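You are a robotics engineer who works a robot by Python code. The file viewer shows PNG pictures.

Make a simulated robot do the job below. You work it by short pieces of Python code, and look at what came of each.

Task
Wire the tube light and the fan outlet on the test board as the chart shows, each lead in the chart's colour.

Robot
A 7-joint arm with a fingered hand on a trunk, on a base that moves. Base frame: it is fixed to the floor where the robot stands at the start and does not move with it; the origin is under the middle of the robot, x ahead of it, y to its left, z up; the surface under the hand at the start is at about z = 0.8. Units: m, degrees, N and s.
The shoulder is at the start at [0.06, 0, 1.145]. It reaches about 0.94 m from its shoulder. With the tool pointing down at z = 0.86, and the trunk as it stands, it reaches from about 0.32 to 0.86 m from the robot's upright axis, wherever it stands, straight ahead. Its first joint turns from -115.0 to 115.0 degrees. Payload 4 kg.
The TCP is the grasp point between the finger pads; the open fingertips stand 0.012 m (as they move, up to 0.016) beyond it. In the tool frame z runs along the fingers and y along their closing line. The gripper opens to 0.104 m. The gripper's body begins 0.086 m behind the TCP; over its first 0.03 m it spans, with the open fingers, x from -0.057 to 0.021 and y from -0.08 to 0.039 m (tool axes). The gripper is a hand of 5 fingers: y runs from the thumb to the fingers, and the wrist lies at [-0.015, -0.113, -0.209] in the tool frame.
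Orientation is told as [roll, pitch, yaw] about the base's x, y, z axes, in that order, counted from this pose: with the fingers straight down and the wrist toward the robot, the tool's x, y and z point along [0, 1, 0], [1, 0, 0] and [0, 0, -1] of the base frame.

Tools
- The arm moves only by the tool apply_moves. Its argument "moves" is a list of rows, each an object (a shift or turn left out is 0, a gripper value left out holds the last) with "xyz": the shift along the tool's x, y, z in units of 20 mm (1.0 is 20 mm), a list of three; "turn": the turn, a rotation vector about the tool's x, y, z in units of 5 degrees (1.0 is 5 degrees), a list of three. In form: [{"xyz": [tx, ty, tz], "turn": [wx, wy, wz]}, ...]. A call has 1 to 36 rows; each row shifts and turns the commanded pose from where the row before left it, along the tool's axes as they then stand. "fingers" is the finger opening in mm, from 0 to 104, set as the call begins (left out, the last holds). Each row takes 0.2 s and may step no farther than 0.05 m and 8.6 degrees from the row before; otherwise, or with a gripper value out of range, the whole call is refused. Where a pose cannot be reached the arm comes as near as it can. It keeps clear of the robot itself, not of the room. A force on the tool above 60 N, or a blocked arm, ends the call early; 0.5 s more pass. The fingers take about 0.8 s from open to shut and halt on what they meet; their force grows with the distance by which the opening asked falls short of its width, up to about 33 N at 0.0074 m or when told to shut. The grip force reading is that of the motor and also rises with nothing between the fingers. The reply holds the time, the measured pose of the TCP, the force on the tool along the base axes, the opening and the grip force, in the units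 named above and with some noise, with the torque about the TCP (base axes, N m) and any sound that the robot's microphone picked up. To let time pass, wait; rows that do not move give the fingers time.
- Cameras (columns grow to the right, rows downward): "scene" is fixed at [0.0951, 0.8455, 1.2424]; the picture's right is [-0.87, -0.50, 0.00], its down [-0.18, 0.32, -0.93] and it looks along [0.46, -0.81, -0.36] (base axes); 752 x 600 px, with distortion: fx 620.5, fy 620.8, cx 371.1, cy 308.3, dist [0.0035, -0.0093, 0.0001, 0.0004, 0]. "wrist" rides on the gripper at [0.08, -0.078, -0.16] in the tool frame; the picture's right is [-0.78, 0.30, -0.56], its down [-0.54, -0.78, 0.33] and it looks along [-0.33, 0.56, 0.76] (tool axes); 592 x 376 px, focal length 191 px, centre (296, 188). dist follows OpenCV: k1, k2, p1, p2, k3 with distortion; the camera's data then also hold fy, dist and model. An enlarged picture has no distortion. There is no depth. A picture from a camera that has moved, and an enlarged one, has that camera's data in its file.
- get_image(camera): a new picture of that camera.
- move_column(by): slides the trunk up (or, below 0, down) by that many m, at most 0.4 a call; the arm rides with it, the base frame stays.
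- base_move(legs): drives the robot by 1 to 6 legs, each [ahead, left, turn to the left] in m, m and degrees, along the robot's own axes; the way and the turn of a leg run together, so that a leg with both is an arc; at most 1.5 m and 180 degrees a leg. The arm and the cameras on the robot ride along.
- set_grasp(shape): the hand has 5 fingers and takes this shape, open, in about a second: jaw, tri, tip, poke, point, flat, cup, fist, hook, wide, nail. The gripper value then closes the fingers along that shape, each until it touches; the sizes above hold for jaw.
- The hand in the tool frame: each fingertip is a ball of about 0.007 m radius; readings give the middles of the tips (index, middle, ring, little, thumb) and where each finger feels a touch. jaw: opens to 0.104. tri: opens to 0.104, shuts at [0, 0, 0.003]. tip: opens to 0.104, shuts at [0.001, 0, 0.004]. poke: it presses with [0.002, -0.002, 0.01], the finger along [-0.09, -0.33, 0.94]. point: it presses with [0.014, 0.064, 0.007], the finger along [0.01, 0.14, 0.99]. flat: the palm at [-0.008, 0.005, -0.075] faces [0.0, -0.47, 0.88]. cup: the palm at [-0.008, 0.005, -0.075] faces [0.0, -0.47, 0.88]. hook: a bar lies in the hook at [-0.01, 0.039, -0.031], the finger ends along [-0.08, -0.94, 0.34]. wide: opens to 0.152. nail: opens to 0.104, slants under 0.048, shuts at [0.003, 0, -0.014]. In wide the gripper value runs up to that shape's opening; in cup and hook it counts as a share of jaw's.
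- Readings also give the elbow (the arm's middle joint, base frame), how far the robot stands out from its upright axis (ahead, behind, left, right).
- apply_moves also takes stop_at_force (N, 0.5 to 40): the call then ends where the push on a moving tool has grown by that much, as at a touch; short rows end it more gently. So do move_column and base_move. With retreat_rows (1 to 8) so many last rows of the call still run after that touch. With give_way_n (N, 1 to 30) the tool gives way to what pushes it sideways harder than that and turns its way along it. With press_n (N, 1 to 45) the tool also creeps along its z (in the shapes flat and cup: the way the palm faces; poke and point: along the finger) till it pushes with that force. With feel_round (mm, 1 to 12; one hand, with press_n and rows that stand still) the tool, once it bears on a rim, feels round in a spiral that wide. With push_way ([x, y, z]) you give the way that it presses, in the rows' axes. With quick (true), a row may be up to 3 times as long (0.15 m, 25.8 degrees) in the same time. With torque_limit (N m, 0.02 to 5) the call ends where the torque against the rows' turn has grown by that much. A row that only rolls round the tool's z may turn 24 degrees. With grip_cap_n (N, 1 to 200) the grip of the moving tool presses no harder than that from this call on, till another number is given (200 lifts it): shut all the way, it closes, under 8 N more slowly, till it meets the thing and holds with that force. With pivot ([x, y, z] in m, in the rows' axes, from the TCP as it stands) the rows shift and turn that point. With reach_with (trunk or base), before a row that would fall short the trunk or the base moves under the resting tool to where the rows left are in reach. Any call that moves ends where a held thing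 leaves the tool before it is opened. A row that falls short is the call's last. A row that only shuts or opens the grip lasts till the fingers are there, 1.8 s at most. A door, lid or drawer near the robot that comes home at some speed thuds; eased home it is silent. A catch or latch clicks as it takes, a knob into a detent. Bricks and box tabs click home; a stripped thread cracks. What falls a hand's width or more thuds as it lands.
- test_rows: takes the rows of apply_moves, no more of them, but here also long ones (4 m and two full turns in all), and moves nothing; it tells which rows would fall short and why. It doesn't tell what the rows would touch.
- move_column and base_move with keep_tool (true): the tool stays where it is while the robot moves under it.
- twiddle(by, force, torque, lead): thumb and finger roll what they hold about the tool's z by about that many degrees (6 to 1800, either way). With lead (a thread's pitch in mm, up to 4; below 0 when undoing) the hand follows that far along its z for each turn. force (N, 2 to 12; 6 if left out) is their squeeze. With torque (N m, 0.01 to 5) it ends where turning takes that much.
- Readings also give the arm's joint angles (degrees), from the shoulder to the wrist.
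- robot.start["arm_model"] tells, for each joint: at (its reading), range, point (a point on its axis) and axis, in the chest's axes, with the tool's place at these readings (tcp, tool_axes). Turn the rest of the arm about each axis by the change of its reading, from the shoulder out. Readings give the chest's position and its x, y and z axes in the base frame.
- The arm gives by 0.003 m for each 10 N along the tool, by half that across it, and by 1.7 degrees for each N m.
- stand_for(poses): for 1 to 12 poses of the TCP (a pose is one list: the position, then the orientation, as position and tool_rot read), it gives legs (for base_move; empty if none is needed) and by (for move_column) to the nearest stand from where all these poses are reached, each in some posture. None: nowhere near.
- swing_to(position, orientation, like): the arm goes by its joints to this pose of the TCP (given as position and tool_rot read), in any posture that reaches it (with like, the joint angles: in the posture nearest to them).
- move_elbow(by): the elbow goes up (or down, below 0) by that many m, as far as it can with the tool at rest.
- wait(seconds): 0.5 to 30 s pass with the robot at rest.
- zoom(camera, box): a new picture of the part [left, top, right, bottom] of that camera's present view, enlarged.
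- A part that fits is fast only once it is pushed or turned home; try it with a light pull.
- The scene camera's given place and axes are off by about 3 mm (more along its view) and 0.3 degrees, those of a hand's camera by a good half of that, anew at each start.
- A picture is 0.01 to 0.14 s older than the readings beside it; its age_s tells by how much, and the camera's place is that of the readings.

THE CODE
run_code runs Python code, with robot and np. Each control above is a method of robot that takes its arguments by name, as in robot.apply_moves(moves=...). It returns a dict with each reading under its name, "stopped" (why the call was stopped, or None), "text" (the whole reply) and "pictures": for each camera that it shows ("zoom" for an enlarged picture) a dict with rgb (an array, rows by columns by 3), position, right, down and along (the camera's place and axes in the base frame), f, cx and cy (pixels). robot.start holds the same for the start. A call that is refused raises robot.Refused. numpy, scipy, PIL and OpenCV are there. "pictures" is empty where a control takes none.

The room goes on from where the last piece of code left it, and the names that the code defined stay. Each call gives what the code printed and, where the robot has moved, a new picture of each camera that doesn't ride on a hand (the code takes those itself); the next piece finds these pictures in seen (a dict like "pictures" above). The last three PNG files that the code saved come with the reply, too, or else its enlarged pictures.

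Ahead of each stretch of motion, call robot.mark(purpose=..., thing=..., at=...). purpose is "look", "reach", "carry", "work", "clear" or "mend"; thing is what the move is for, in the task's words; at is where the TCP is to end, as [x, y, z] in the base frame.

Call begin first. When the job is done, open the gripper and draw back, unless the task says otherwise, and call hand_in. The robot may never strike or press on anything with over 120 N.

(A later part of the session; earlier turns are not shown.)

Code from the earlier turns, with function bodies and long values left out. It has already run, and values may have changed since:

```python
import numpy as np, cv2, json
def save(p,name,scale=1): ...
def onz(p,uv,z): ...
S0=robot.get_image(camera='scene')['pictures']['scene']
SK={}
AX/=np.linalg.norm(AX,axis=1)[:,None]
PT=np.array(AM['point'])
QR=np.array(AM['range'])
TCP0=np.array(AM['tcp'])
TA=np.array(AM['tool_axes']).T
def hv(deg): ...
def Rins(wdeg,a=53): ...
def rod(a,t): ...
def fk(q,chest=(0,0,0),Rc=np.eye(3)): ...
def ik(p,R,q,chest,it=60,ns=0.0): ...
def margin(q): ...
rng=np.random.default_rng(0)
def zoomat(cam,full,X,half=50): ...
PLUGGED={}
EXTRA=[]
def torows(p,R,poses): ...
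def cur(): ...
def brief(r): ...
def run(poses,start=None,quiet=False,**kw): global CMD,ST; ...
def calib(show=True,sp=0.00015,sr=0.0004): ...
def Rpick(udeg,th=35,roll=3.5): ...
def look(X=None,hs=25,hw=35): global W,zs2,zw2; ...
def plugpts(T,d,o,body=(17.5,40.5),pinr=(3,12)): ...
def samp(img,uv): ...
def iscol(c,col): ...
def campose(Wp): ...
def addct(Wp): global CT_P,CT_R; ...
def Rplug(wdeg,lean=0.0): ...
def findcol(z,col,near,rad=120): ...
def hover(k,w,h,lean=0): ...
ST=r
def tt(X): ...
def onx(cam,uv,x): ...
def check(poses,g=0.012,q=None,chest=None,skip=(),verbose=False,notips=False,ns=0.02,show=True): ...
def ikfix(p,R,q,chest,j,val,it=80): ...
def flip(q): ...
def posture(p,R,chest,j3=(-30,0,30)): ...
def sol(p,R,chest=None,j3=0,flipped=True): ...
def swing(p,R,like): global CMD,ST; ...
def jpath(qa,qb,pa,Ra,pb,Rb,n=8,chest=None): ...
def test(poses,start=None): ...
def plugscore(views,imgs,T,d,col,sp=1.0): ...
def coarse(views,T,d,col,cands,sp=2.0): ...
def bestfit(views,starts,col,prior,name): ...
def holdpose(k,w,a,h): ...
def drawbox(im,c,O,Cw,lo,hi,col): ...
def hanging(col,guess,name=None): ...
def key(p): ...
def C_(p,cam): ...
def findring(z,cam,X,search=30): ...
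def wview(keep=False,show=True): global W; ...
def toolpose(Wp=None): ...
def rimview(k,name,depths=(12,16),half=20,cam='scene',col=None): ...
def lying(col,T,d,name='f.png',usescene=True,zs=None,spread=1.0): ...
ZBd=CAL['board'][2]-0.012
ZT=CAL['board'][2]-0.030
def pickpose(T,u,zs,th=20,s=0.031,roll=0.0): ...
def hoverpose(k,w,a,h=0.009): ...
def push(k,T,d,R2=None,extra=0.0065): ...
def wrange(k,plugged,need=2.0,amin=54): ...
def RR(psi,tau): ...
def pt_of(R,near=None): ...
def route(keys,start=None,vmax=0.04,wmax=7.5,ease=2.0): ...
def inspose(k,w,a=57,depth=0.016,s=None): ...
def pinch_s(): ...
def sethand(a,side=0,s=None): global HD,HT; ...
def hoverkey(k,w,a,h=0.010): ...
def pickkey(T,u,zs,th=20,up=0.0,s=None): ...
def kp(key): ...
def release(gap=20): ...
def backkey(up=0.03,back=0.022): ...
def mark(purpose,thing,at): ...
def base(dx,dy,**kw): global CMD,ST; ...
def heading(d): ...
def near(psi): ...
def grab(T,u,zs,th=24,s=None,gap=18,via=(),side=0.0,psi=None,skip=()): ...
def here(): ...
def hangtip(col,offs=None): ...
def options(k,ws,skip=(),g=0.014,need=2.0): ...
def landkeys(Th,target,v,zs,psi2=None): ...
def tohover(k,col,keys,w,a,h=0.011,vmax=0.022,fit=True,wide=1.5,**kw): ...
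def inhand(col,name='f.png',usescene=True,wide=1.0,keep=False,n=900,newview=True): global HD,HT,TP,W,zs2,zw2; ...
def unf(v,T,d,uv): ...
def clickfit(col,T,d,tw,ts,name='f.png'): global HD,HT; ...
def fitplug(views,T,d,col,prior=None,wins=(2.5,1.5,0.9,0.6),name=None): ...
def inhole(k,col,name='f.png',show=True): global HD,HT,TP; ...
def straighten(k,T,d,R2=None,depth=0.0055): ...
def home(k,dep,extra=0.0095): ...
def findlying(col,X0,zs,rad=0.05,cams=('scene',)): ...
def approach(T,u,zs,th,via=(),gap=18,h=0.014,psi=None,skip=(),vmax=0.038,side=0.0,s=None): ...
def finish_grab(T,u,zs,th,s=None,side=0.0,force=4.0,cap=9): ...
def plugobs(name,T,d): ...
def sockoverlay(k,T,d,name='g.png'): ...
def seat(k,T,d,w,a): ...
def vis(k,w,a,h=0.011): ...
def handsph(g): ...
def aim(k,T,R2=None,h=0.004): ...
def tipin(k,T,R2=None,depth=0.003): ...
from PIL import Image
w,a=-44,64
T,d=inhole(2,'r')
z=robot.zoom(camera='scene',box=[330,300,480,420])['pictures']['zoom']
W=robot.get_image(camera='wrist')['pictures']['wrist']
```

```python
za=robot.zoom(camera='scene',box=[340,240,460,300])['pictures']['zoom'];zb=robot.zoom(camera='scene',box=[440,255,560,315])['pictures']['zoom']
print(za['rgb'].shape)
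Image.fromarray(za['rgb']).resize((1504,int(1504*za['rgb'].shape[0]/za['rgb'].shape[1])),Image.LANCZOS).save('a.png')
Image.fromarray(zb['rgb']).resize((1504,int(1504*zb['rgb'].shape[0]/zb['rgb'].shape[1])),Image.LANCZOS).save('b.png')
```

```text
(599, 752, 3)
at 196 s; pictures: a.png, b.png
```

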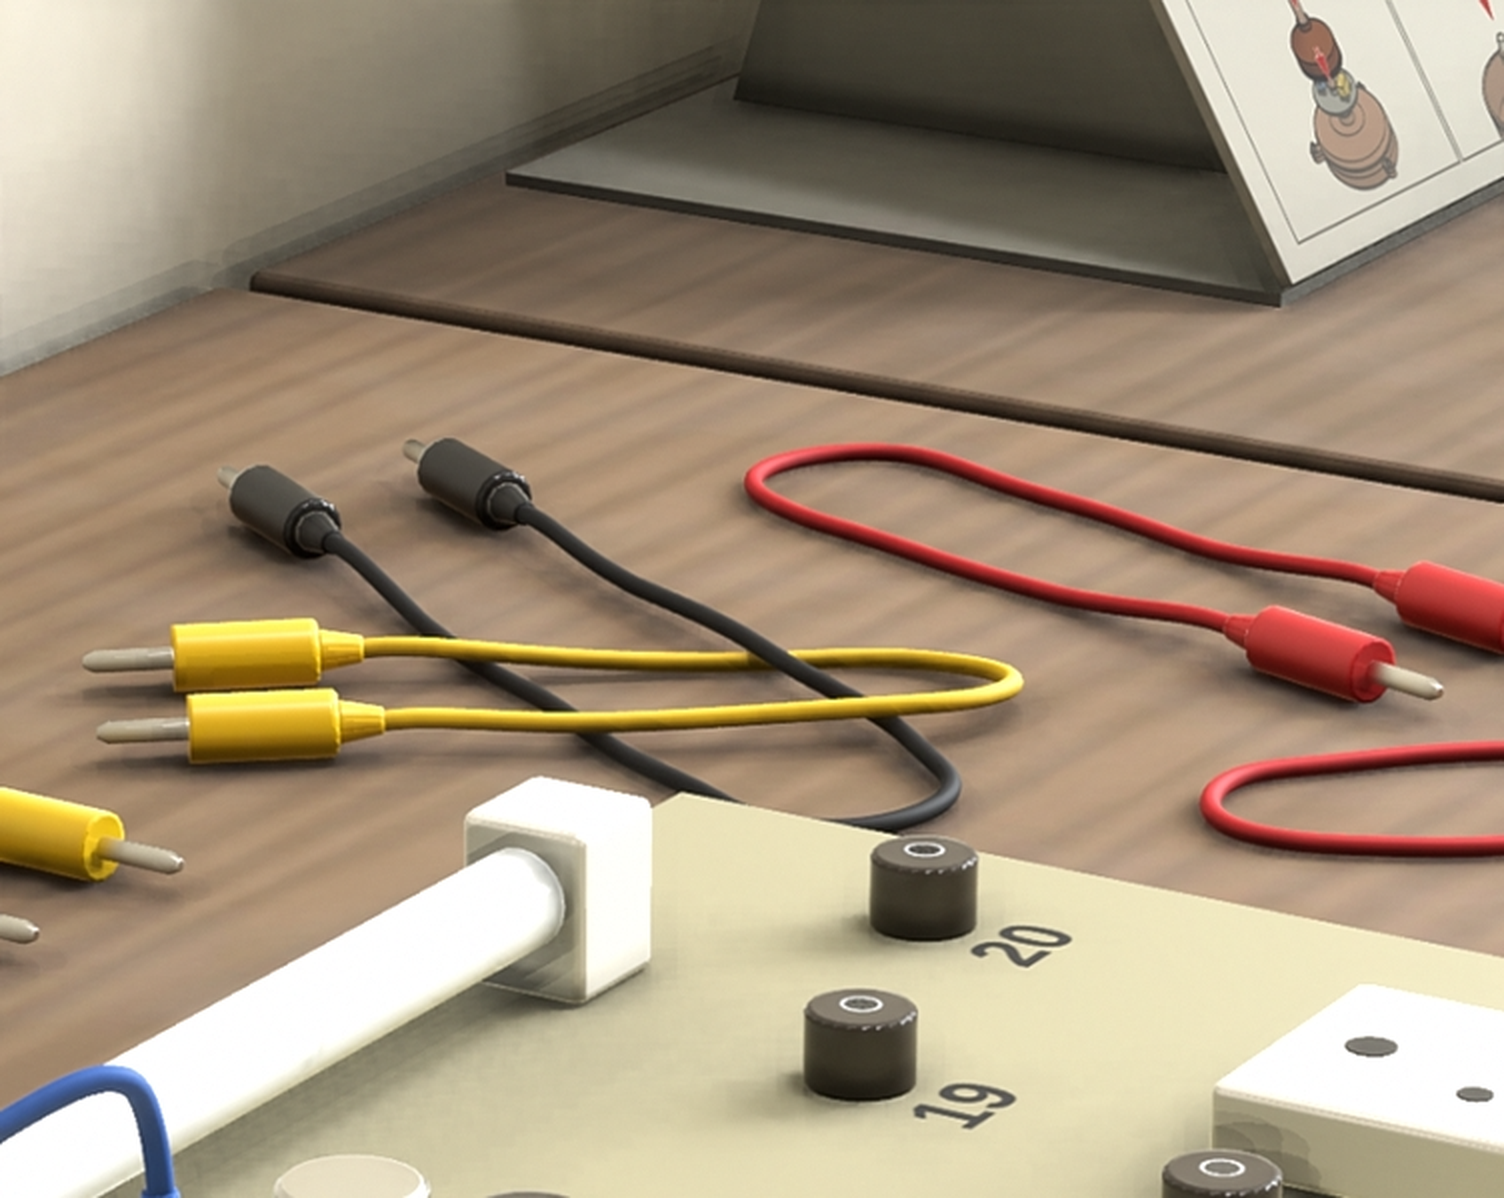

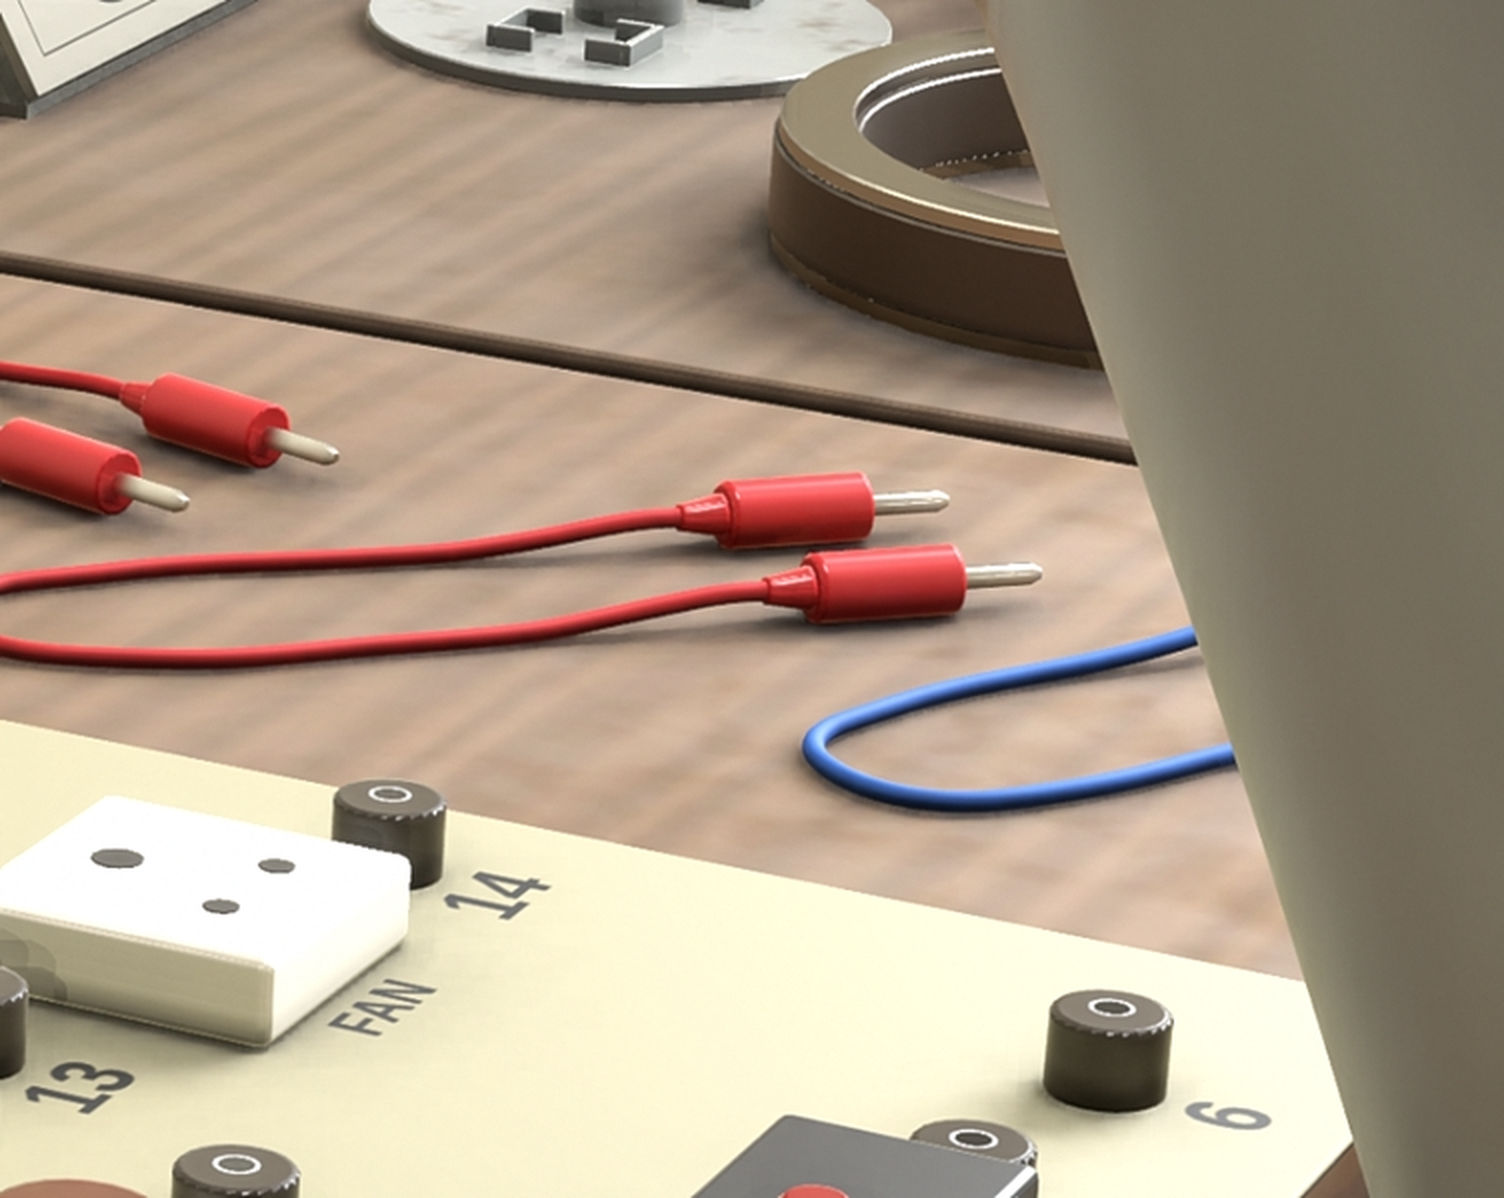

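```python
print([ (j['range']) for j in robot.start['arm_model']['joints']] if 'joints' in robot.start['arm_model'] else robot.start['arm_model'])
def pz(z,u,v,h=ZT+0.006,sc=2): return onz(C_(z,'scene'),np.array([u,v])/sc,h)
LP={}
for nm,z,tip,rel in [('yR2n',za,(97,732),(385,719)),('yR2f',za,(82,660),(363,647)),('kRl',za,(218,473),(335,541)),('kRr',za,(402,447),(527,512)),('rRfn',za,(1445,690),(1226,623)),('rRff',zb,(340,456),(122,393)),('rRnf',zb,(950,500),(678,517)),('rRnn',zb,(1043,573),(765,590))]:
    a_,b_=pz(z,*tip),pz(z,*rel);dd=(a_-b_)/np.linalg.norm(a_-b_);LP[nm]=(a_,dd);print(nm,a_,round(heading(dd)),round(np.linalg.norm(a_-b_)*1000))
print('blue loop',pz(zb,810,745,ZT+.002),'ring',pz(zb,900,310,ZT),pz(zb,1090,365,ZT),'seam',pz(zb,10,268,ZT),pz(zb,1130,460,ZT),'chart2',pz(za,1280,303,ZT),pz(za,505,185,ZT))
```

```text
{'at': [-83.99, 47.24, -45.34, 74.46, 2.17, 45.18, 54.87], 'range': [[-112.0, 112.0], [-18.0, 155.0], [-147.0, 147.0], [2.0, 152.0], [-164.0, 164.0], [-115.0, 115.0], [-172.0, 172.0]], 'point': [[0.0592, -0.0025, -0.0998], [0.0591, -0.0027, 0.0002], [0.0671, 0.0737, 0.0716], [0.0858, 0.2522, 0.2384], [0.1699, 0.3174, 0.2033], [0.3485, 0.4559, 0.1288], [0.3908, 0.4561, 0.073]], 'axis': [[0.0008, 0.0024, -1.0], [-0.9945, 0.1048, -0.0005], [0.0764, 0.7285, 0.6808], [-0.648, 0.5552, -0.5214], [0.7506, 0.5818, -0.3133], [-0.6524, 0.5773, -0.491], [0.6034, 0.0037, -0.7974]], 'slides': [False, False, False, False, False, False, False], 'tcp': [0.4624, 0.4718, -0.0801], 'tool_axes': [[-0.0005, 1.0, 0.0043], [1.0, 0.0004, 0.002], [0.002, 0.0043, -1.0]]}
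yR2n [ 0.7875 -0.2352  0.8062] 38 50
yR2f [ 0.8111 -0.2676  0.8062] 38 51
kRl [ 0.8497 -0.3775  0.8062] 328 49
kRr [ 0.8277 -0.4099  0.8062] 329 49
rRfn [ 0.5935 -0.372   0.8062] 162 52
rRff [ 0.5807 -0.4093  0.8062] 163 51
rRnf [ 0.4782 -0.439   0.8062] 220 50
rRnn [ 0.452  -0.4085  0.8062] 220 50
blue loop [ 0.4619 -0.3175  0.8022] ring [ 0.528  -0.564   0.8002] [ 0.4858 -0.5475  0.8002] seam [ 0.688  -0.5053  0.8002] [ 0.4624 -0.495   0.8002] chart2 [ 0.7305 -0.6083  0.8002] [ 0.9187 -0.6123  0.8002]
at 196 s; pictures: none, as the robot has not moved
```

```python
for nm in LP: plugobs(nm,*LP[nm])
EXTRA.append(('ring',np.array([[0.46+0.06*np.cos(t),-0.625+0.06*np.sin(t),0.815] for t in np.linspace(0,6.28,20)]),0.022))
def chain(segs,q,chest,start,show=True):
    out=[];worst=999
    for nm,keys in segs:
        poses=route(keys,start=start,vmax=0.045,wmax=8,ease=1);me=0;mm=999;jj=0;qq=q;dq=0
        for p,R in poses:
            q2,e=ik(p,R,q,chest,ns=0);dq=max(dq,abs(q2-q).max());q=q2;me=max(me,e);m=np.minimum(q-QR[:,0],QR[:,1]-q)
            if m.min()<mm: mm=m.min();jj=m.argmin()+1
        start=poses[-1];worst=min(worst,mm-me*1000);out.append('%s m%.0f(j%d)%s'%(nm,mm,jj,' E%.0f'%(me*1000) if me>0.001 else ''))
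        if show: print('  ',nm,len(poses),'err %.3f margin %.0f j%d dq %.0f'%(me,mm,jj,dq),np.round(q))
    return worst,out,q,start
def up(k,h): return (k[0]+[0,0,h],k[1],k[2])
def hk_(k,w,a): 
    R=Rins(w,a);return (SK[k]+[0,0,0.03],w+90,-a)
def lead(T,u,th,psi,k1,w1,u2,k2,w2,L,P2=(0.51,-0.03)):
    pk=pickkey(T,u,ZT,th);pk=(pk[0],psi,th);h1=hk_(k1,w1,65);h2=hk_(k2,w2,60)
    hang=(np.r_[np.array(P2)-0.05*hv(w1)[:2],ZBd+L+0.01],h1[1],-38);p2=(np.r_[P2,0.826],u2-90,20)
    return [('pick',[up(pk,0.14),pk]),('hang',[up(pk,0.12),hang]),('in%d'%k1,[up(h1,0.05),h1]),('pick2',[up(h1,0.07),up(p2,0.08),p2]),('in%d'%k2,[up(p2,0.06),up(h2,0.05),h2]),('out',[up(h2,0.1)])]
segsB=lead([0.38,-0.465],243,20,153,19,60,150,18,40,0.245)
k0=(np.array([0.36,0.20,0.99]),75,-35);P0=route([backkey(0.005,0.035),k0]);q0=check(P0,ns=0,skip=('P2',));ch0=np.array(ST['chest position'])
for bx in(-0.05,0.0,0.05,0.1,0.15):
  for by in(-0.1,0.0):
    for dz in(0,0.1,0.2):
        sh=np.array([bx+0.0485,by-0.1389,dz]);st=(P0[-1][0]+sh,P0[-1][1])
        wv,out,q,_=chain(segsB,q0,ch0+sh,st,False);print(bx,by,dz,round(wv),out)
```

```text
rows 8 ik err 0.0002 margin 4 q end [ 57.  25.  55. 143. -48. -19. -46.] clear (9.7, 's1', 'idip', 0) arm 0.140
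-0.05 -0.1 0 -668 ['pick m0(j4) E641', 'hang m0(j1) E608', 'in19 m0(j1) E668', 'pick2 m0(j1) E652', 'in18 m0(j1) E639', 'out m0(j1) E650']
-0.05 -0.1 0.1 -738 ['pick m0(j2) E738', 'hang m0(j1) E690', 'in19 m0(j1) E731', 'pick2 m0(j1) E708', 'in18 m0(j1) E707', 'out m0(j1) E682']
-0.05 -0.1 0.2 -878 ['pick m0(j4) E878', 'hang m0(j1) E866', 'in19 m0(j1) E818', 'pick2 m0(j1) E787', 'in18 m0(j1) E815', 'out m0(j1) E780']
-0.05 0.0 0 -740 ['pick m0(j4) E740', 'hang m0(j1) E710', 'in19 m0(j1) E674', 'pick2 m0(j1) E658', 'in18 m0(j1) E631', 'out m0(j1) E613']
-0.05 0.0 0.1 -875 ['pick m0(j4) E875', 'hang m0(j1) E831', 'in19 m0(j1) E738', 'pick2 m0(j1) E715', 'in18 m0(j1) E708', 'out m0(j1) E682']
-0.05 0.0 0.2 -906 ['pick m0(j4) E906', 'hang m0(j1) E898', 'in19 m0(j1) E828', 'pick2 m0(j1) E795', 'in18 m0(j1) E818', 'out m0(j1) E781']
0.0 -0.1 0 -624 ['pick m0(j2) E595', 'hang m0(j1) E581', 'in19 m0(j1) E624', 'pick2 m0(j1) E607', 'in18 m0(j1) E610', 'out m0(j1) E621']
0.0 -0.1 0.1 -693 ['pick m0(j2) E693', 'hang m0(j1) E649', 'in19 m0(j1) E691', 'pick2 m0(j1) E667', 'in18 m0(j1) E654', 'out m0(j1) E627']
0.0 -0.1 0.2 -854 ['pick m0(j2) E854', 'hang m0(j1) E843', 'in19 m0(j1) E787', 'pick2 m0(j1) E752', 'in18 m0(j1) E770', 'out m0(j1) E732']
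0.0 0.0 0 -706 ['pick m0(j2) E706', 'hang m0(j1) E675', 'in19 m0(j1) E632', 'pick2 m0(j1) E615', 'in18 m0(j1) E579', 'out m0(j1) E581']
0.0 0.0 0.1 -853 ['pick m0(j2) E853', 'hang m0(j1) E804', 'in19 m0(j1) E700', 'pick2 m0(j1) E675', 'in18 m0(j1) E658', 'out m0(j1) E631']
0.0 0.0 0.2 -882 ['pick m0(j2) E882', 'hang m0(j1) E875', 'in19 m0(j1) E799', 'pick2 m0(j1) E762', 'in18 m0(j1) E776', 'out m0(j1) E737']
0.05 -0.1 0 -596 ['pick m0(j2) E589', 'hang m0(j1) E556', 'in19 m0(j1) E580', 'pick2 m0(j1) E563', 'in18 m0(j1) E584', 'out m0(j1) E596']
0.05 -0.1 0.1 -652 ['pick m0(j2) E651', 'hang m0(j1) E611', 'in19 m0(j1) E652', 'pick2 m0(j1) E626', 'in18 m0(j1) E595', 'out m0(j1) E580']
0.05 -0.1 0.2 -832 ['pick m0(j2) E832', 'hang m0(j1) E822', 'in19 m0(j1) E756', 'pick2 m0(j1) E718', 'in18 m0(j1) E720', 'out m0(j1) E678']
0.05 0.0 0 -672 ['pick m0(j2) E672', 'hang m0(j1) E643', 'in19 m0(j1) E590', 'pick2 m0(j1) E572', 'in18 m0(j1) E551', 'out m0(j1) E556']
0.05 0.0 0.1 -834 ['pick m0(j2) E834', 'hang m0(j1) E778', 'in19 m0(j1) E663', 'pick2 m0(j1) E637', 'in18 m0(j1) E606', 'out m0(j1) E578']
0.05 0.0 0.2 -861 ['pick m0(j2) E861', 'hang m0(j1) E853', 'in19 m0(j1) E772', 'pick2 m0(j1) E731', 'in18 m0(j1) E732', 'out m0(j1) E689']
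0.1 -0.1 0 -575 ['pick m0(j2) E568', 'hang m0(j1) E532', 'in19 m0(j1) E541', 'pick2 m0(j1) E537', 'in18 m0(j1) E563', 'out m0(j1) E575']
0.1 -0.1 0.1 -614 ['pick m0(j2) E614', 'hang m0(j1) E577', 'in19 m0(j1) E613', 'pick2 m0(j1) E585', 'in18 m0(j1) E559', 'out m0(j1) E560']
0.1 -0.1 0.2 -813 ['pick m0(j2) E813', 'hang m0(j1) E803', 'in19 m0(j1) E725', 'pick2 m0(j1) E684', 'in18 m0(j1) E659', 'out m0(j1) E614']
0.1 0.0 0 -640 ['pick m0(j2) E640', 'hang m0(j1) E611', 'in19 m0(j1) E550', 'pick2 m0(j1) E530', 'in18 m0(j1) E530', 'out m0(j1) E533']
0.1 0.0 0.1 -815 ['pick m0(j2) E815', 'hang m0(j1) E751', 'in19 m0(j1) E628', 'pick2 m0(j1) E599', 'in18 m0(j1) E550', 'out m0(j1) E532']
0.1 0.0 0.2 -841 ['pick m0(j2) E841', 'hang m0(j1) E834', 'in19 m0(j1) E746', 'pick2 m0(j1) E701', 'in18 m0(j1) E681', 'out m0(j1) E632']
0.15 -0.1 0 -901 ['pick m0(j2) E562', 'hang m0(j1) E901', 'in19 m0(j2) E566', 'pick2 m0(j2) E541', 'in18 m0(j2) E612', 'out m0(j2) E605']
0.15 -0.1 0.1 -961 ['pick m0(j2) E581', 'hang m0(j1) E548', 'in19 m0(j1) E573', 'pick2 m0(j1) E961', 'in18 m0(j1) E508', 'out m0(j1) E508']
0.15 -0.1 0.2 -819 ['pick m0(j2) E819', 'hang m0(j1) E787', 'in19 m0(j1) E693', 'pick2 m0(j1) E649', 'in18 m0(j1) E503', 'out m0(j1) E506']
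0.15 0.0 0 -609 ['pick m0(j2) E609', 'hang m0(j1) E582', 'in19 m0(j1) E511', 'pick2 m0(j1) E495', 'in18 m0(j1) E514', 'out m0(j1) E513']
0.15 0.0 0.1 -793 ['pick m0(j2) E793', 'hang m0(j1) E725', 'in19 m0(j1) E594', 'pick2 m0(j1) E563', 'in18 m0(j1) E522', 'out m0(j1) E519']
0.15 0.0 0.2 -825 ['pick m0(j2) E825', 'hang m0(j1) E817', 'in19 m0(j1) E721', 'pick2 m0(j1) E673', 'in18 m0(j1) E612', 'out m0(j1) E568']
at 196 s; pictures: none, as the robot has not moved
```

```python
def sols(key,chest,n=40,mmin=3):
    p,R=kp(key);out=[]
    for i in range(n):
        q=rng.uniform(QR[:,0],QR[:,1]);q,e=ik(p,R,q,chest,it=80,ns=0.05)
        q,e=ik(p,R,q,chest,ns=0)
        if e<1e-3 and margin(q)>mmin and all(abs(q-o).max()>20 for o in out): out.append(q)
    return out
for b in[(0.0,-0.1),(0.1,-0.1)]:
  ch=np.array([b[0],b[1],1.147])
  for nm,keys in segsB[:5]:
    print(b,nm)
    for q in sols(keys[-1],ch): print('   ',np.round(q),round(margin(q)),'elbow',fk(q,ch)[2][3].round(2),'wrist',fk(q,ch)[2][5].round(2))
```

```text
(0.0, -0.1) pick
(0.0, -0.1) hang
(0.0, -0.1) in19
(0.0, -0.1) pick2
(0.0, -0.1) in18
(0.1, -0.1) pick
(0.1, -0.1) hang
(0.1, -0.1) in19
(0.1, -0.1) pick2
(0.1, -0.1) in18
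at 196 s; pictures: none, as the robot has not moved
```

```python
QAT=np.array(robot.start['arm_model']['at'],float)
def fk(q,chest=(0,0,0),Rc=np.eye(3)):
    Rr=np.eye(3);t=np.zeros(3);pts=[];axs=[]
    for i in range(7):
        pts.append(Rr@PT[i]+t);axs.append(Rr@AX[i])
        Ri=rod(AX[i],np.radians(q[i]-QAT[i]))
        t=t+Rr@(PT[i]-Ri@PT[i]);Rr=Rr@Ri
    c=np.array(chest)
    return Rc@(Rr@TCP0+t)+c,Rc@Rr@TA,np.array(pts)@Rc.T+c,np.array(axs)@Rc.T
print(fk(ST['joint angles'],ST['chest position'])[0],cur()[0])
# which globals do my helpers depend on?
import types
used=set()
for n_,f_ in list(globals().items()):
    if isinstance(f_,types.FunctionType) and f_.__globals__ is globals():
        def names(c):
            import dis
            s={i.argval for i in dis.get_instructions(c) if i.opname=='LOAD_GLOBAL'}
            for k_ in c.co_consts:
                if isinstance(k_,types.CodeType): s|=names(k_)
            return s
        used|={x for x in names(f_.__code__) if x in globals() and not callable(globals()[x])}
print(sorted(used))
k0=(np.array([0.36,0.20,0.99]),75,-35);PP=route([backkey(0.005,0.035),k0]);qa=check(PP,ns=0,skip=('P2',));ch0=np.array(ST['chest position'])
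for bx in(-0.05,0.0,0.05,0.1,0.15):
  for by in(-0.1,0.0):
    for dz in(0,0.1,0.2):
        sh=np.array([bx+0.0485,by-0.1389,dz]);st=(PP[-1][0]+sh,PP[-1][1])
        wv,out,q,_=chain(segsB,qa,ch0+sh,st,False);print(bx,by,dz,round(wv),out)
```

```text
[0.3906 0.193  0.8433] [0.3909 0.1961 0.8402]
['AX', 'CAL', 'CAMS', 'CMD', 'CTS', 'CT_P', 'CT_R', 'DOWN', 'EXTRA', 'GP', 'GS', 'HD', 'HN', 'HT', 'Image', 'LOG', 'NOM', 'OBS', 'PARTS', 'PINCH', 'PLUGGED', 'PT', 'QAT', 'QR', 'R', 'R0', 'S0', 'SK', 'ST', 'TA', 'TCP0', 'TIPOBS', 'TP', 'VC', 'VIEW', 'W', 'ZBd', 'ZOBS', 'ZT', 'a', 'b', 'cv2', 'np', 'p', 'q0', 'rng', 'robot', 'xx', 'yy', 'zs2', 'zw2']
rows 8 ik err 0.0002 margin 4 q end [ 57.  25.  55. 143. -48. -19. -46.] clear (9.7, 's1', 'idip', 0) arm 0.140
-0.05 -0.1 0 -8 ['pick m0(j6)', 'hang m0(j6)', 'in19 m0(j7) E8', 'pick2 m3(j7)', 'in18 m27(j7)', 'out m30(j2)']
-0.05 -0.1 0.1 -93 ['pick m0(j6)', 'hang m1(j6)', 'in19 m0(j7) E93', 'pick2 m0(j3) E55', 'in18 m4(j3)', 'out m4(j3)']
-0.05 -0.1 0.2 -161 ['pick m0(j4) E66', 'hang m7(j7)', 'in19 m0(j7) E161', 'pick2 m0(j4) E145', 'in18 m0(j7) E9', 'out m4(j7)']
-0.05 0.0 0 -93 ['pick m0(j6) E10', 'hang m0(j7) E2', 'in19 m0(j7) E93', 'pick2 m0(j6) E59', 'in18 m20(j7)', 'out m20(j3)']
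-0.05 0.0 0.1 -145 ['pick m0(j6) E71', 'hang m0(j4) E51', 'in19 m0(j7) E145', 'pick2 m0(j4) E134', 'in18 m8(j7)', 'out m8(j3)']
-0.05 0.0 0.2 -220 ['pick m0(j7) E220', 'hang m0(j4) E171', 'in19 m0(j7) E216', 'pick2 m0(j4) E188', 'in18 m0(j7) E58', 'out m0(j7) E24']
0.0 -0.1 0 -1 ['pick m0(j6)', 'hang m0(j6)', 'in19 m0(j7)', 'pick2 m4(j7)', 'in18 m25(j7)', 'out m28(j7)']
0.0 -0.1 0.1 -39 ['pick m2(j6)', 'hang m3(j6)', 'in19 m0(j7) E39', 'pick2 m0(j7) E9', 'in18 m4(j2)', 'out m6(j2)']
0.0 -0.1 0.2 -155 ['pick m8(j6)', 'hang m11(j6)', 'in19 m0(j7) E155', 'pick2 m0(j7) E108', 'in18 m0(j2)', 'out m5(j2)']
0.0 0.0 0 -21 ['pick m0(j6)', 'hang m0(j6)', 'in19 m0(j7) E21', 'pick2 m0(j6)', 'in18 m22(j2)', 'out m22(j3)']
0.0 0.0 0.1 -118 ['pick m0(j6)', 'hang m0(j6)', 'in19 m0(j7) E118', 'pick2 m0(j6) E81', 'in18 m11(j2)', 'out m13(j2)']
0.0 0.0 0.2 -181 ['pick m0(j7) E114', 'hang m0(j4) E48', 'in19 m0(j7) E181', 'pick2 m0(j4) E178', 'in18 m0(j7) E22', 'out m1(j7)']
0.05 -0.1 0 0 ['pick m0(j6)', 'hang m0(j6)', 'in19 m0(j7)', 'pick2 m3(j7)', 'in18 m24(j7)', 'out m28(j7)']
0.05 -0.1 0.1 -14 ['pick m4(j6)', 'hang m5(j6)', 'in19 m0(j7) E14', 'pick2 m2(j7)', 'in18 m5(j2)', 'out m7(j2)']
0.05 -0.1 0.2 -103 ['pick m10(j6)', 'hang m13(j6)', 'in19 m0(j7) E103', 'pick2 m0(j7) E70', 'in18 m1(j2)', 'out m5(j2)']
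0.05 0.0 0 -2 ['pick m0(j6)', 'hang m0(j6)', 'in19 m0(j7) E2', 'pick2 m4(j7)', 'in18 m24(j2)', 'out m27(j2)']
0.05 0.0 0.1 -69 ['pick m0(j6)', 'hang m1(j6)', 'in19 m0(j7) E69', 'pick2 m0(j6) E40', 'in18 m8(j2)', 'out m9(j2)']
0.05 0.0 0.2 -189 ['pick m0(j7) E15', 'hang m3(j7)', 'in19 m0(j7) E189', 'pick2 m0(j7) E141', 'in18 m0(j2) E4', 'out m4(j7)']
0.1 -0.1 0 0 ['pick m0(j6)', 'hang m0(j6)', 'in19 m1(j7)', 'pick2 m5(j7)', 'in18 m26(j7)', 'out m29(j7)']
0.1 -0.1 0.1 -5 ['pick m5(j6)', 'hang m6(j6)', 'in19 m0(j7) E5', 'pick2 m4(j7)', 'in18 m10(j2)', 'out m12(j2)']
0.1 -0.1 0.2 -80 ['pick m11(j6)', 'hang m15(j6)', 'in19 m0(j7) E80', 'pick2 m0(j7) E50', 'in18 m1(j2)', 'out m6(j2)']
0.1 0.0 0 0 ['pick m0(j6)', 'hang m0(j6)', 'in19 m0(j7)', 'pick2 m4(j7)', 'in18 m23(j7)', 'out m27(j7)']
0.1 0.0 0.1 -45 ['pick m1(j6)', 'hang m2(j6)', 'in19 m0(j7) E45', 'pick2 m0(j6) E19', 'in18 m4(j2)', 'out m6(j2)']
0.1 0.0 0.2 -140 ['pick m6(j7)', 'hang m8(j7)', 'in19 m0(j7) E140', 'pick2 m0(j6) E106', 'in18 m1(j7)', 'out m5(j7)']
0.15 -0.1 0 0 ['pick m0(j6)', 'hang m0(j6)', 'in19 m3(j7)', 'pick2 m6(j7)', 'in18 m23(j4)', 'out m29(j1)']
0.15 -0.1 0.1 -2 ['pick m6(j6)', 'hang m7(j6)', 'in19 m0(j7) E2', 'pick2 m4(j7)', 'in18 m16(j2)', 'out m18(j2)']
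0.15 -0.1 0.2 -68 ['pick m12(j4)', 'hang m16(j6)', 'in19 m0(j7) E68', 'pick2 m0(j7) E40', 'in18 m1(j2)', 'out m8(j2)']
0.15 0.0 0 0 ['pick m0(j6)', 'hang m0(j6)', 'in19 m0(j7)', 'pick2 m4(j7)', 'in18 m18(j1)', 'out m19(j1)']
0.15 0.0 0.1 -32 ['pick m2(j6)', 'hang m2(j6)', 'in19 m0(j7) E32', 'pick2 m0(j6) E7', 'in18 m2(j2)', 'out m4(j2)']
0.15 0.0 0.2 -120 ['pick m7(j6)', 'hang m11(j6)', 'in19 m0(j7) E120', 'pick2 m0(j6) E90', 'in18 m1(j7)', 'out m5(j7)']
at 196 s; pictures: none, as the robot has not moved
```

```python
for n_,f_ in list(globals().items()):
    if isinstance(f_,types.FunctionType) and f_.__globals__ is globals():
        u_=names(f_.__code__)&{'R','a','b','p','q0','xx','yy'}
        if u_: print(n_,u_)
sh=np.array([0.12+0.0485,-0.1-0.1389,0]);ch=ch0+sh
chain(segsB,qa,ch,(PP[-1][0]+sh,PP[-1][1]))
for nm,keys in segsB[:5]:
    print(nm)
    for q in sols(keys[-1],ch,n=25): print('   ',np.round(q),round(margin(q)),'elbow',fk(q,ch)[2][3].round(2),'wrist',fk(q,ch)[2][5].round(2))
```

```text
model {'a', 'yy', 'b', 'xx'}
best {'q0'}
tt {'R', 'p'}
onx {'R', 'p'}
   pick 16 err 0.000 margin 0 j6 dq 31 [  82.   90.   63.   89.  -84.  104. -140.]
   hang 13 err 0.000 margin 0 j6 dq 8 [  78.   81.  101.  114.  -28.   81. -127.]
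   in19 7 err 0.000 margin 2 j7 dq 8 [  76.  115.   84.   86.  -44.   85. -170.]
   pick2 20 err 0.000 margin 5 j7 dq 10 [ 58.  78.  54. 114. -39.  25. -44.]
   in18 17 err 0.000 margin 26 j7 dq 11 [  79.  115.   76.  108.  -55.   50. -146.]
   out 3 err 0.000 margin 30 j7 dq 4 [  77.  106.   87.  114.  -50.   51. -135.]
pick
    [  -4.  100.  -73.   89. -122.  -80.  -44.] 35 elbow [ 0.52 -0.08  1.09] wrist [ 0.53 -0.41  0.99]
    [ -5. 105. -78.  89.  64.  85. 133.] 30 elbow [ 0.52 -0.07  1.06] wrist [ 0.53 -0.41  0.99]
    [ 10.  77. -44.  89.  23.  62. 158.] 14 elbow [ 0.51 -0.16  1.23] wrist [ 0.53 -0.41  0.99]
    [ 66.  71.  34.  89. 122. -80.  32.] 35 elbow [ 0.32 -0.4   1.26] wrist [ 0.53 -0.41  0.99]
    [   9.   77.  -45.   89. -156.  -63.  -23.] 8 elbow [ 0.52 -0.16  1.22] wrist [ 0.53 -0.41  0.99]
    [  -4.  132. -107.   89.  -89. -111.  -53.] 4 elbow [ 0.44 -0.08  0.91] wrist [ 0.53 -0.41  0.99]
    [ 51.  65.  13.  89. 141. -69.  21.] 23 elbow [ 0.38 -0.35  1.29] wrist [ 0.53 -0.41  0.99]
hang
    [  -9.   22.  -33.  114. -137.  -93.  -26.] 22 elbow [ 0.31 -0.08  1.47] wrist [ 0.53 -0.22  1.24]
    [  75.   41.   72.  114.    9.   73. -167.] 5 elbow [ 0.24 -0.32  1.41] wrist [ 0.53 -0.22  1.24]
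    [  60.  117.  131.  114.  126. -108.   84.] 7 elbow [ 0.33 -0.37  0.99] wrist [ 0.53 -0.22  1.24]
    [ -26.   29.  -56.  114. -131. -101.  -34.] 14 elbow [ 0.33 -0.03  1.45] wrist [ 0.53 -0.22  1.24]
in19
    [ 75. 130. 101.  86. 120. -97.  20.] 18 elbow [ 0.25 -0.36  0.92] wrist [ 0.59 -0.33  0.96]
    [ 18.  70. -15.  86.  58.  95. 119.] 20 elbow [ 0.49 -0.2   1.27] wrist [ 0.59 -0.33  0.96]
    [ 61.  82.  46.  86.   4.  72. 156.] 16 elbow [ 0.35 -0.4   1.2 ] wrist [ 0.59 -0.33  0.96]
    [  14.   71.  -21.   86. -118.  -99.  -63.] 16 elbow [ 0.5  -0.18  1.26] wrist [ 0.59 -0.33  0.96]
    [  2.  78. -39.  86.  76. 112. 112.] 3 elbow [ 0.52 -0.11  1.22] wrist [ 0.59 -0.33  0.96]
pick2
    [ -46.   97.  -69.  114.  123.  112. -124.] 3 elbow [0.42 0.15 1.1 ] wrist [ 0.53 -0.17  1.01]
    [ 50.  69.  44. 114.  -5.  20. -73.] 38 elbow [ 0.39 -0.35  1.27] wrist [ 0.53 -0.17  1.01]
    [ 61.  82.  58. 114. -51.  29. -36.] 38 elbow [ 0.35 -0.4   1.19] wrist [ 0.53 -0.17  1.01]
    [  10.   55.   -1.  114. -107.  -44.   47.] 38 elbow [ 0.46 -0.15  1.35] wrist [ 0.53 -0.17  1.01]
    [ 56.  75.  51. 114. 149. -23. 129.] 15 elbow [ 0.37 -0.38  1.24] wrist [ 0.53 -0.17  1.01]
    [ -14.   60.  -28.  114.   89.   65. -137.] 35 elbow [ 0.47 -0.03  1.32] wrist [ 0.53 -0.17  1.01]
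    [  11.   55.   -1.  114.   73.   44. -133.] 38 elbow [ 0.46 -0.15  1.35] wrist [ 0.53 -0.17  1.01]
    [ -43.   90.  -64.  114.  -63. -105.   52.] 10 elbow [0.43 0.14 1.15] wrist [ 0.53 -0.17  1.01]
    [  36.   60.   28.  114. -140.  -25.   69.] 24 elbow [ 0.42 -0.28  1.32] wrist [ 0.53 -0.17  1.01]
    [  32.   58.   23.  114.   49.   28. -118.] 38 elbow [ 0.43 -0.26  1.33] wrist [ 0.53 -0.17  1.01]
    [-27.  69. -44. 114. -82. -80.  44.] 35 elbow [0.47 0.05 1.28] wrist [ 0.53 -0.17  1.01]
in18
    [  48.   69.   33.  108. -135.  -44.  -42.] 29 elbow [ 0.4  -0.35  1.27] wrist [ 0.53 -0.22  0.97]
    [  22.   61.    4.  108. -107.  -66.  -58.] 44 elbow [ 0.46 -0.22  1.32] wrist [ 0.53 -0.22  0.97]
    [-22.  79. -48. 108. 108. 111. 123.] 4 elbow [0.5  0.03 1.21] wrist [ 0.53 -0.22  0.97]
    [ -2.  65. -23. 108.  90.  87. 119.] 28 elbow [ 0.5  -0.09  1.3 ] wrist [ 0.53 -0.22  0.97]
    [  80.  122.   81.  108.  -63.   56. -141.] 31 elbow [ 0.23 -0.39  0.96] wrist [ 0.53 -0.22  0.97]
    [ 49.  70.  34. 108.  44.  44. 138.] 34 elbow [ 0.39 -0.35  1.27] wrist [ 0.53 -0.22  0.97]
at 196 s; pictures: none, as the robot has not moved
```

```python
q0=QAT.copy()
cs=C_(S0,'scene')
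for nm,c,t in[('bBf',(1105,568.5),(1126,566)),('bBn',(1131,581),(1152,578))]:
    a_,b_=onz(cs,np.array(c)/2,0.806),onz(cs,np.array(t)/2,0.806);print(nm,a_,b_,heading(b_-a_))
for k0 in[(np.array([0.36,0.20,0.99]),75,-35),(np.array([0.34,0.10,0.98]),90,-55)]:
  PP=route([backkey(0.005,0.035),(np.array([0.345,0.21,0.92]),50,-60),k0]);qa=check(PP,ns=0,skip=('P2',))
  for bx in(0.1,0.15):
    for dz in(0,0.05):
      for w1 in(10,30):
        sh=np.array([bx+0.0485,-0.1-0.1389,dz]);st=(PP[-1][0]+sh,PP[-1][1])
        segs=lead([0.38,-0.465],243,20,153,19,w1,150,18,40,0.245)+lead([0.745,-0.185],170,18,80,12,60,150,8,60,0.235)
        wv,out,q,_=chain(segs,qa,ch0+sh,st,False);print(bx,dz,w1,round(wv),' '.join(out))
```

```text
bBf [ 0.3951 -0.4316  0.806 ] [ 0.3778 -0.4509  0.806 ] 228.04604906936282
bBn [ 0.3612 -0.4053  0.806 ] [ 0.3445 -0.4255  0.806 ] 230.45451530665864
rows 10 ik err 0.0062 margin 0 q end [ 60.  27.  59. 143. -43. -17. -53.] clear (8.0, 's1', 'idip', 0) arm 0.139
0.1 0 10 -243 pick m0(j6) hang m0(j6) in19 m14(j4) pick2 m16(j1) in18 m24(j7) out m27(j7) pick m0(j4) E243 hang m0(j4) E195 in12 m12(j7) pick2 m15(j7) in8 m22(j4) out m27(j4)
0.1 0 30 -239 pick m0(j6) hang m0(j6) in19 m17(j7) pick2 m21(j7) in18 m25(j7) out m28(j7) pick m0(j4) E239 hang m0(j4) E192 in12 m14(j7) pick2 m17(j7) in8 m22(j4) out m27(j4)
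0.1 0.05 10 -301 pick m4(j6) hang m3(j6) in19 m11(j1) pick2 m12(j1) in18 m23(j7) out m27(j7) pick m0(j4) E301 hang m0(j4) E248 in12 m12(j7) pick2 m16(j7) in8 m25(j4) out m29(j7)
0.1 0.05 30 -311 pick m4(j6) hang m3(j6) in19 m14(j7) pick2 m18(j7) in18 m22(j7) out m25(j7) pick m0(j4) E311 hang m0(j4) E254 in12 m11(j7) pick2 m15(j7) in8 m24(j7) out m28(j7)
0.15 0 10 0 pick m1(j6) hang m0(j6) in19 m5(j1) pick2 m6(j1) in18 m23(j4) out m27(j7) pick m24(j6) hang m24(j6) in12 m12(j7) pick2 m16(j7) in8 m14(j4) out m18(j4)
0.15 0 30 0 pick m1(j6) hang m0(j6) in19 m12(j1) pick2 m12(j1) in18 m23(j4) out m29(j1) pick m24(j6) hang m24(j6) in12 m15(j7) pick2 m19(j7) in8 m14(j4) out m18(j4)
0.15 0.05 10 1 pick m4(j6) hang m2(j4) in19 m1(j1) pick2 m2(j1) in18 m24(j7) out m26(j1) pick m12(j4) hang m21(j4) in12 m14(j7) pick2 m18(j7) in8 m17(j4) out m21(j4)
0.15 0.05 30 4 pick m4(j6) hang m4(j6) in19 m10(j1) pick2 m10(j1) in18 m22(j7) out m25(j7) pick m12(j4) hang m21(j4) in12 m11(j7) pick2 m16(j7) in8 m17(j4) out m21(j4)
rows 10 ik err 0.0270 margin 0 q end [ 48.  30.   8. 141. -90. -58. -56.] clear (8.8, 's1', 'idip', 0) arm 0.140
0.1 0 10 -208 pick m0(j5) hang m0(j5) in19 m14(j4) pick2 m17(j6) in18 m24(j6) out m22(j6) pick m0(j4) E208 hang m0(j4) E172 in12 m17(j6) pick2 m20(j6) in8 m22(j4) out m27(j4)
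0.1 0 30 -209 pick m0(j5) hang m0(j5) in19 m17(j6) pick2 m18(j6) in18 m24(j6) out m23(j6) pick m0(j4) E209 hang m0(j4) E172 in12 m18(j6) pick2 m21(j6) in8 m22(j4) out m27(j4)
0.1 0.05 10 -282 pick m0(j5) hang m1(j5) in19 m12(j4) pick2 m24(j6) in18 m33(j6) out m32(j6) pick m0(j4) E282 hang m0(j4) E237 in12 m26(j6) pick2 m30(j6) in8 m25(j4) out m30(j4)
0.1 0.05 30 -280 pick m0(j5) hang m0(j5) in19 m24(j4) pick2 m25(j6) in18 m32(j6) out m30(j6) pick m0(j4) E280 hang m0(j4) E235 in12 m25(j6) pick2 m29(j6) in8 m25(j4) out m30(j4)
0.15 0 10 -1 pick m0(j5) hang m0(j5) in19 m6(j4) pick2 m12(j6) in18 m21(j6) out m21(j6) pick m12(j6) hang m10(j6) in12 m20(j6) pick2 m19(j4) in8 m14(j4) out m18(j4)
0.15 0 30 0 pick m0(j5) hang m0(j5) in19 m13(j6) pick2 m14(j6) in18 m20(j6) out m19(j6) pick m12(j6) hang m10(j6) in12 m19(j6) pick2 m19(j4) in8 m14(j4) out m18(j4)
0.15 0.05 10 0 pick m0(j5) hang m0(j5) in19 m4(j4) pick2 m18(j6) in18 m26(j4) out m29(j6) pick m12(j4) hang m16(j6) in12 m28(j6) pick2 m21(j4) in8 m17(j4) out m21(j4)
0.15 0.05 30 0 pick m0(j5) hang m0(j5) in19 m16(j4) pick2 m23(j6) in18 m26(j4) out m28(j6) pick m12(j4) hang m16(j6) in12 m28(j6) pick2 m21(j4) in8 m17(j4) out m21(j4)
at 196 s; pictures: none, as the robot has not moved
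```

```python
bk=backkey(0.008,0.04);mark('clear','red lead 7-2',kp(bk)[0])
release(20)
poses=route([bk],vmax=0.012,ease=1);check(poses,0.02,ns=0,skip=('P2',))
if test(poses): r=run(poses,stop_at_force=4)
z=robot.zoom(camera='scene',box=[330,300,480,420])['pictures']['zoom'];save(z,'a.png')
```

```text
rows 4 ik err 0.0000 margin 8 q end [  -5.   79.   28.  134.   23. -107.  -89.] clear (7.7, 's1', 'idip', 0) arm 0.140
would fall short: row 4 (row 4: the arm would meet the robot's body; short by 0.003 m and 0.0 degrees; the last pose is in reach with the trunk moved by 0.05 m; with reach_with the robot looks for a place from which the rows are in reach)
at 198 s; pictures: scene, a.png
```

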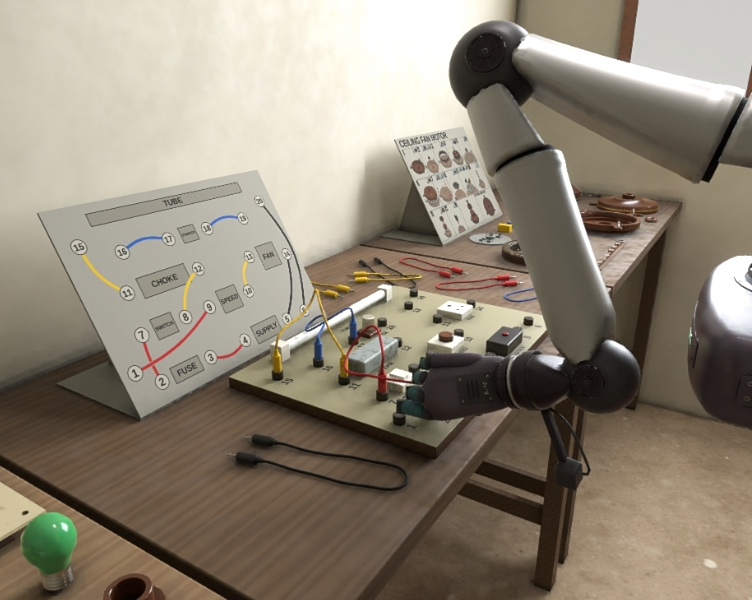

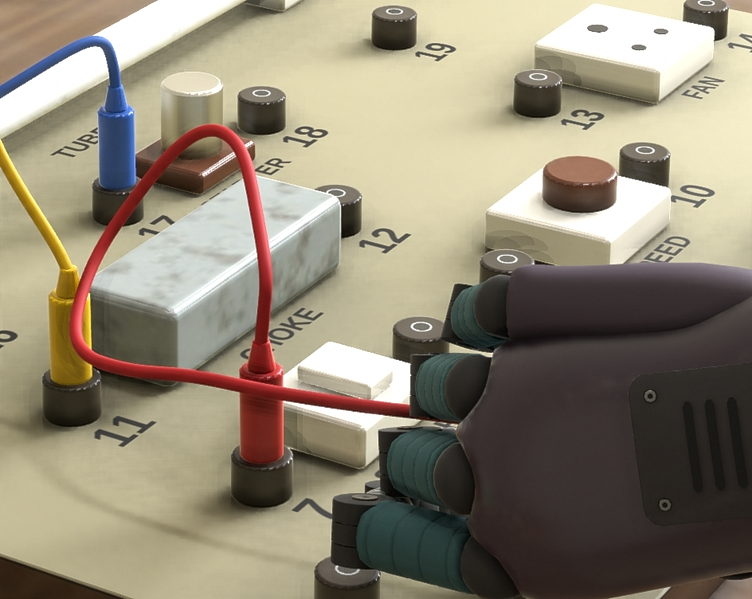

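```python
bk=backkey(0.02,0.038);bk=(bk[0],bk[1],-60);mark('clear','red lead 7-2',kp(bk)[0])
poses=route([bk],vmax=0.012,ease=1);check(poses,0.02,ns=0,skip=('P2',))
if test(poses): r=run(poses,stop_at_force=4)
z=robot.zoom(camera='scene',box=[330,300,480,420])['pictures']['zoom'];save(z,'a.png')
W=robot.get_image(camera='wrist')['pictures']['wrist'];save(zoomat('wrist',W,SK[2]+[0,0,0.03],half=70),'b.png')
```

```text
rows 5 ik err 0.0001 margin 14 q end [  -2.   73.   30.  137.   23. -101.  -89.] clear (9.5, 's1', 'idip', 0) arm 0.141
every row is in reach
t 199.7 pos [0.3646, 0.2211, 0.8593] rot [-60.0, 0.2, 46.2] F [-0.6, -0.2, 0.3] gap 0.0203 grip 0.0 q [-0.9, 72.0, 29.7, 137.6, 22.8, -100.4, -88.8] stopped None
{"joints allow a turn about the tool's z of": [0.0, -70.0]}
  off mm [ 1.2381 -1.5932 -0.7201] deg [-0.14  0.14  0.2 ]
at 200 s; pictures: scene, a.png, b.png
```

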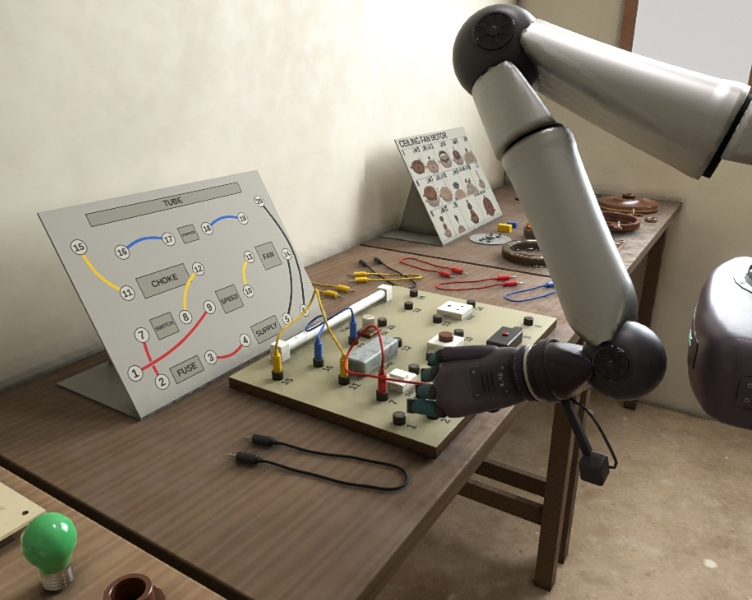

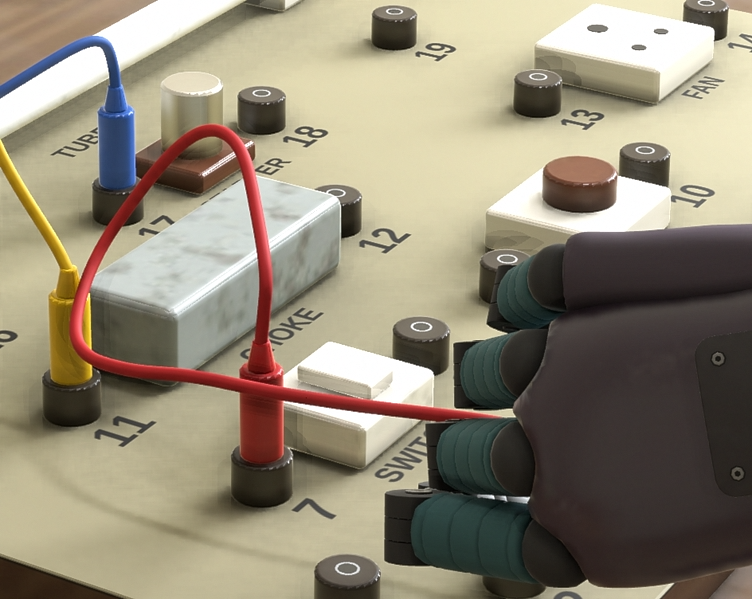

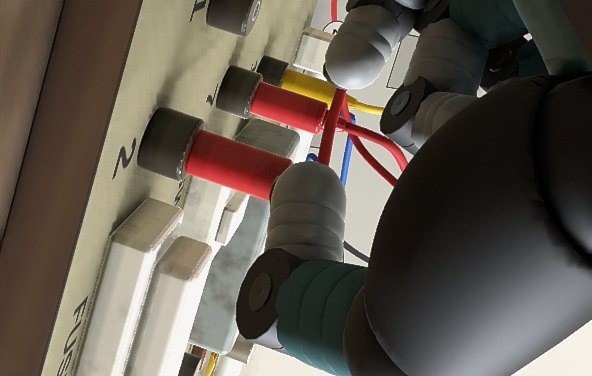

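```python
g,psi,tau=here();ch0=np.array(ST['chest position'])
Tb=np.array([0.378,-0.453,0.806])
for nm,ks in [('A',[(g+[0.003,-0.003,0.05],psi+2,-52),(np.array([0.40,0.12,0.975]),68,-35),(np.array([0.37,-0.03,0.98]),95,-18),(np.array([0.27,-0.16,0.96]),120,0)]),
              ('B',[(g+[0.003,-0.003,0.05],psi+2,-52),(np.array([0.41,0.12,0.975]),62,-25),(np.array([0.38,-0.03,0.98]),80,0),(np.array([0.28,-0.16,0.96]),105,15)]),
              ('C',[(g+[0.003,-0.003,0.05],psi+2,-52),(np.array([0.42,0.12,0.975]),60,-30),(np.array([0.40,-0.05,0.98]),85,-10)])]:
    PP=route(ks);qa=check(PP,0.02,ns=0,skip=('P2',));test(PP)
    sh=np.array([0.15+0.0485,-0.1-0.1389,0]);st=(PP[-1][0]+sh,PP[-1][1])
    wv,out,q,_=chain(lead(Tb,229,20,139,19,30,150,18,40,0.245),qa,ch0+sh,st,True)
```

```text
rows 15 ik err 0.0001 margin 6 q end [  91.   74.   75.   87.  -44.  100. -130.] clear (51.2, 's1', 'idip', 0) arm 0.189
every row is in reach
   pick 8 err 0.000 margin 8 j6 dq 5 [  83.   84.   56.   89.  -71.   96. -134.]
   hang 13 err 0.000 margin 8 j6 dq 11 [ 100.   67.  105.  136.  -20.   51. -114.]
   in19 7 err 0.000 margin 10 j7 dq 9 [  98.  110.   69.  111.  -43.   49. -162.]
   pick2 17 err 0.000 margin 14 j7 dq 10 [ 54.  69.  45. 120. -14.  18. -67.]
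   in18 17 err 0.000 margin 20 j7 dq 10 [  81.  107.   70.  113.  -47.   43. -152.]
   out 3 err 0.000 margin 24 j7 dq 5 [  81.   98.   81.  119.  -41.   45. -141.]
rows 16 ik err 0.0002 margin 6 q end [  80.   64.   57.   81.  -31.   96. -118.] clear (50.6, 's1', 'idip', 0) arm 0.188
every row is in reach
   pick 8 err 0.000 margin 15 j6 dq 5 [  78.   77.   46.   89.  -62.   88. -137.]
   hang 13 err 0.000 margin 6 j1 dq 11 [ 104.   53.  101.  136.   -1.   48. -134.]
   in19 7 err 0.000 margin 0 j7 dq 9 [  94.  101.   64.  111.  -30.   43. -172.]
   pick2 17 err 0.000 margin 3 j7 dq 8 [ 50.  65.  40. 120.   9.  17. -87.]
   in18 17 err 0.000 margin 10 j7 dq 7 [  78.   99.   64.  113.  -33.   37. -162.]
   out 3 err 0.000 margin 12 j7 dq 4 [  79.   88.   75.  119.  -27.   39. -153.]
rows 11 ik err 0.0002 margin 7 q end [  84.   63.   70.   96.  -23.   62. -104.] clear (51.0, 's1', 'idip', 0) arm 0.188
every row is in reach
   pick 12 err 0.000 margin 14 j6 dq 8 [  79.   78.   48.   89.  -63.   89. -136.]
   hang 13 err 0.000 margin 7 j1 dq 11 [ 104.   56.  102.  136.   -5.   48. -129.]
   in19 7 err 0.000 margin 0 j7 dq 9 [  94.  101.   64.  111.  -30.   43. -172.]
   pick2 17 err 0.000 margin 3 j7 dq 8 [ 50.  65.  40. 120.   9.  17. -87.]
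   in18 17 err 0.000 margin 10 j7 dq 7 [  78.   99.   64.  113.  -33.   37. -162.]
   out 3 err 0.000 margin 12 j7 dq 4 [  79.   88.   75.  119.  -27.   39. -153.]
at 200 s; pictures: scene
```

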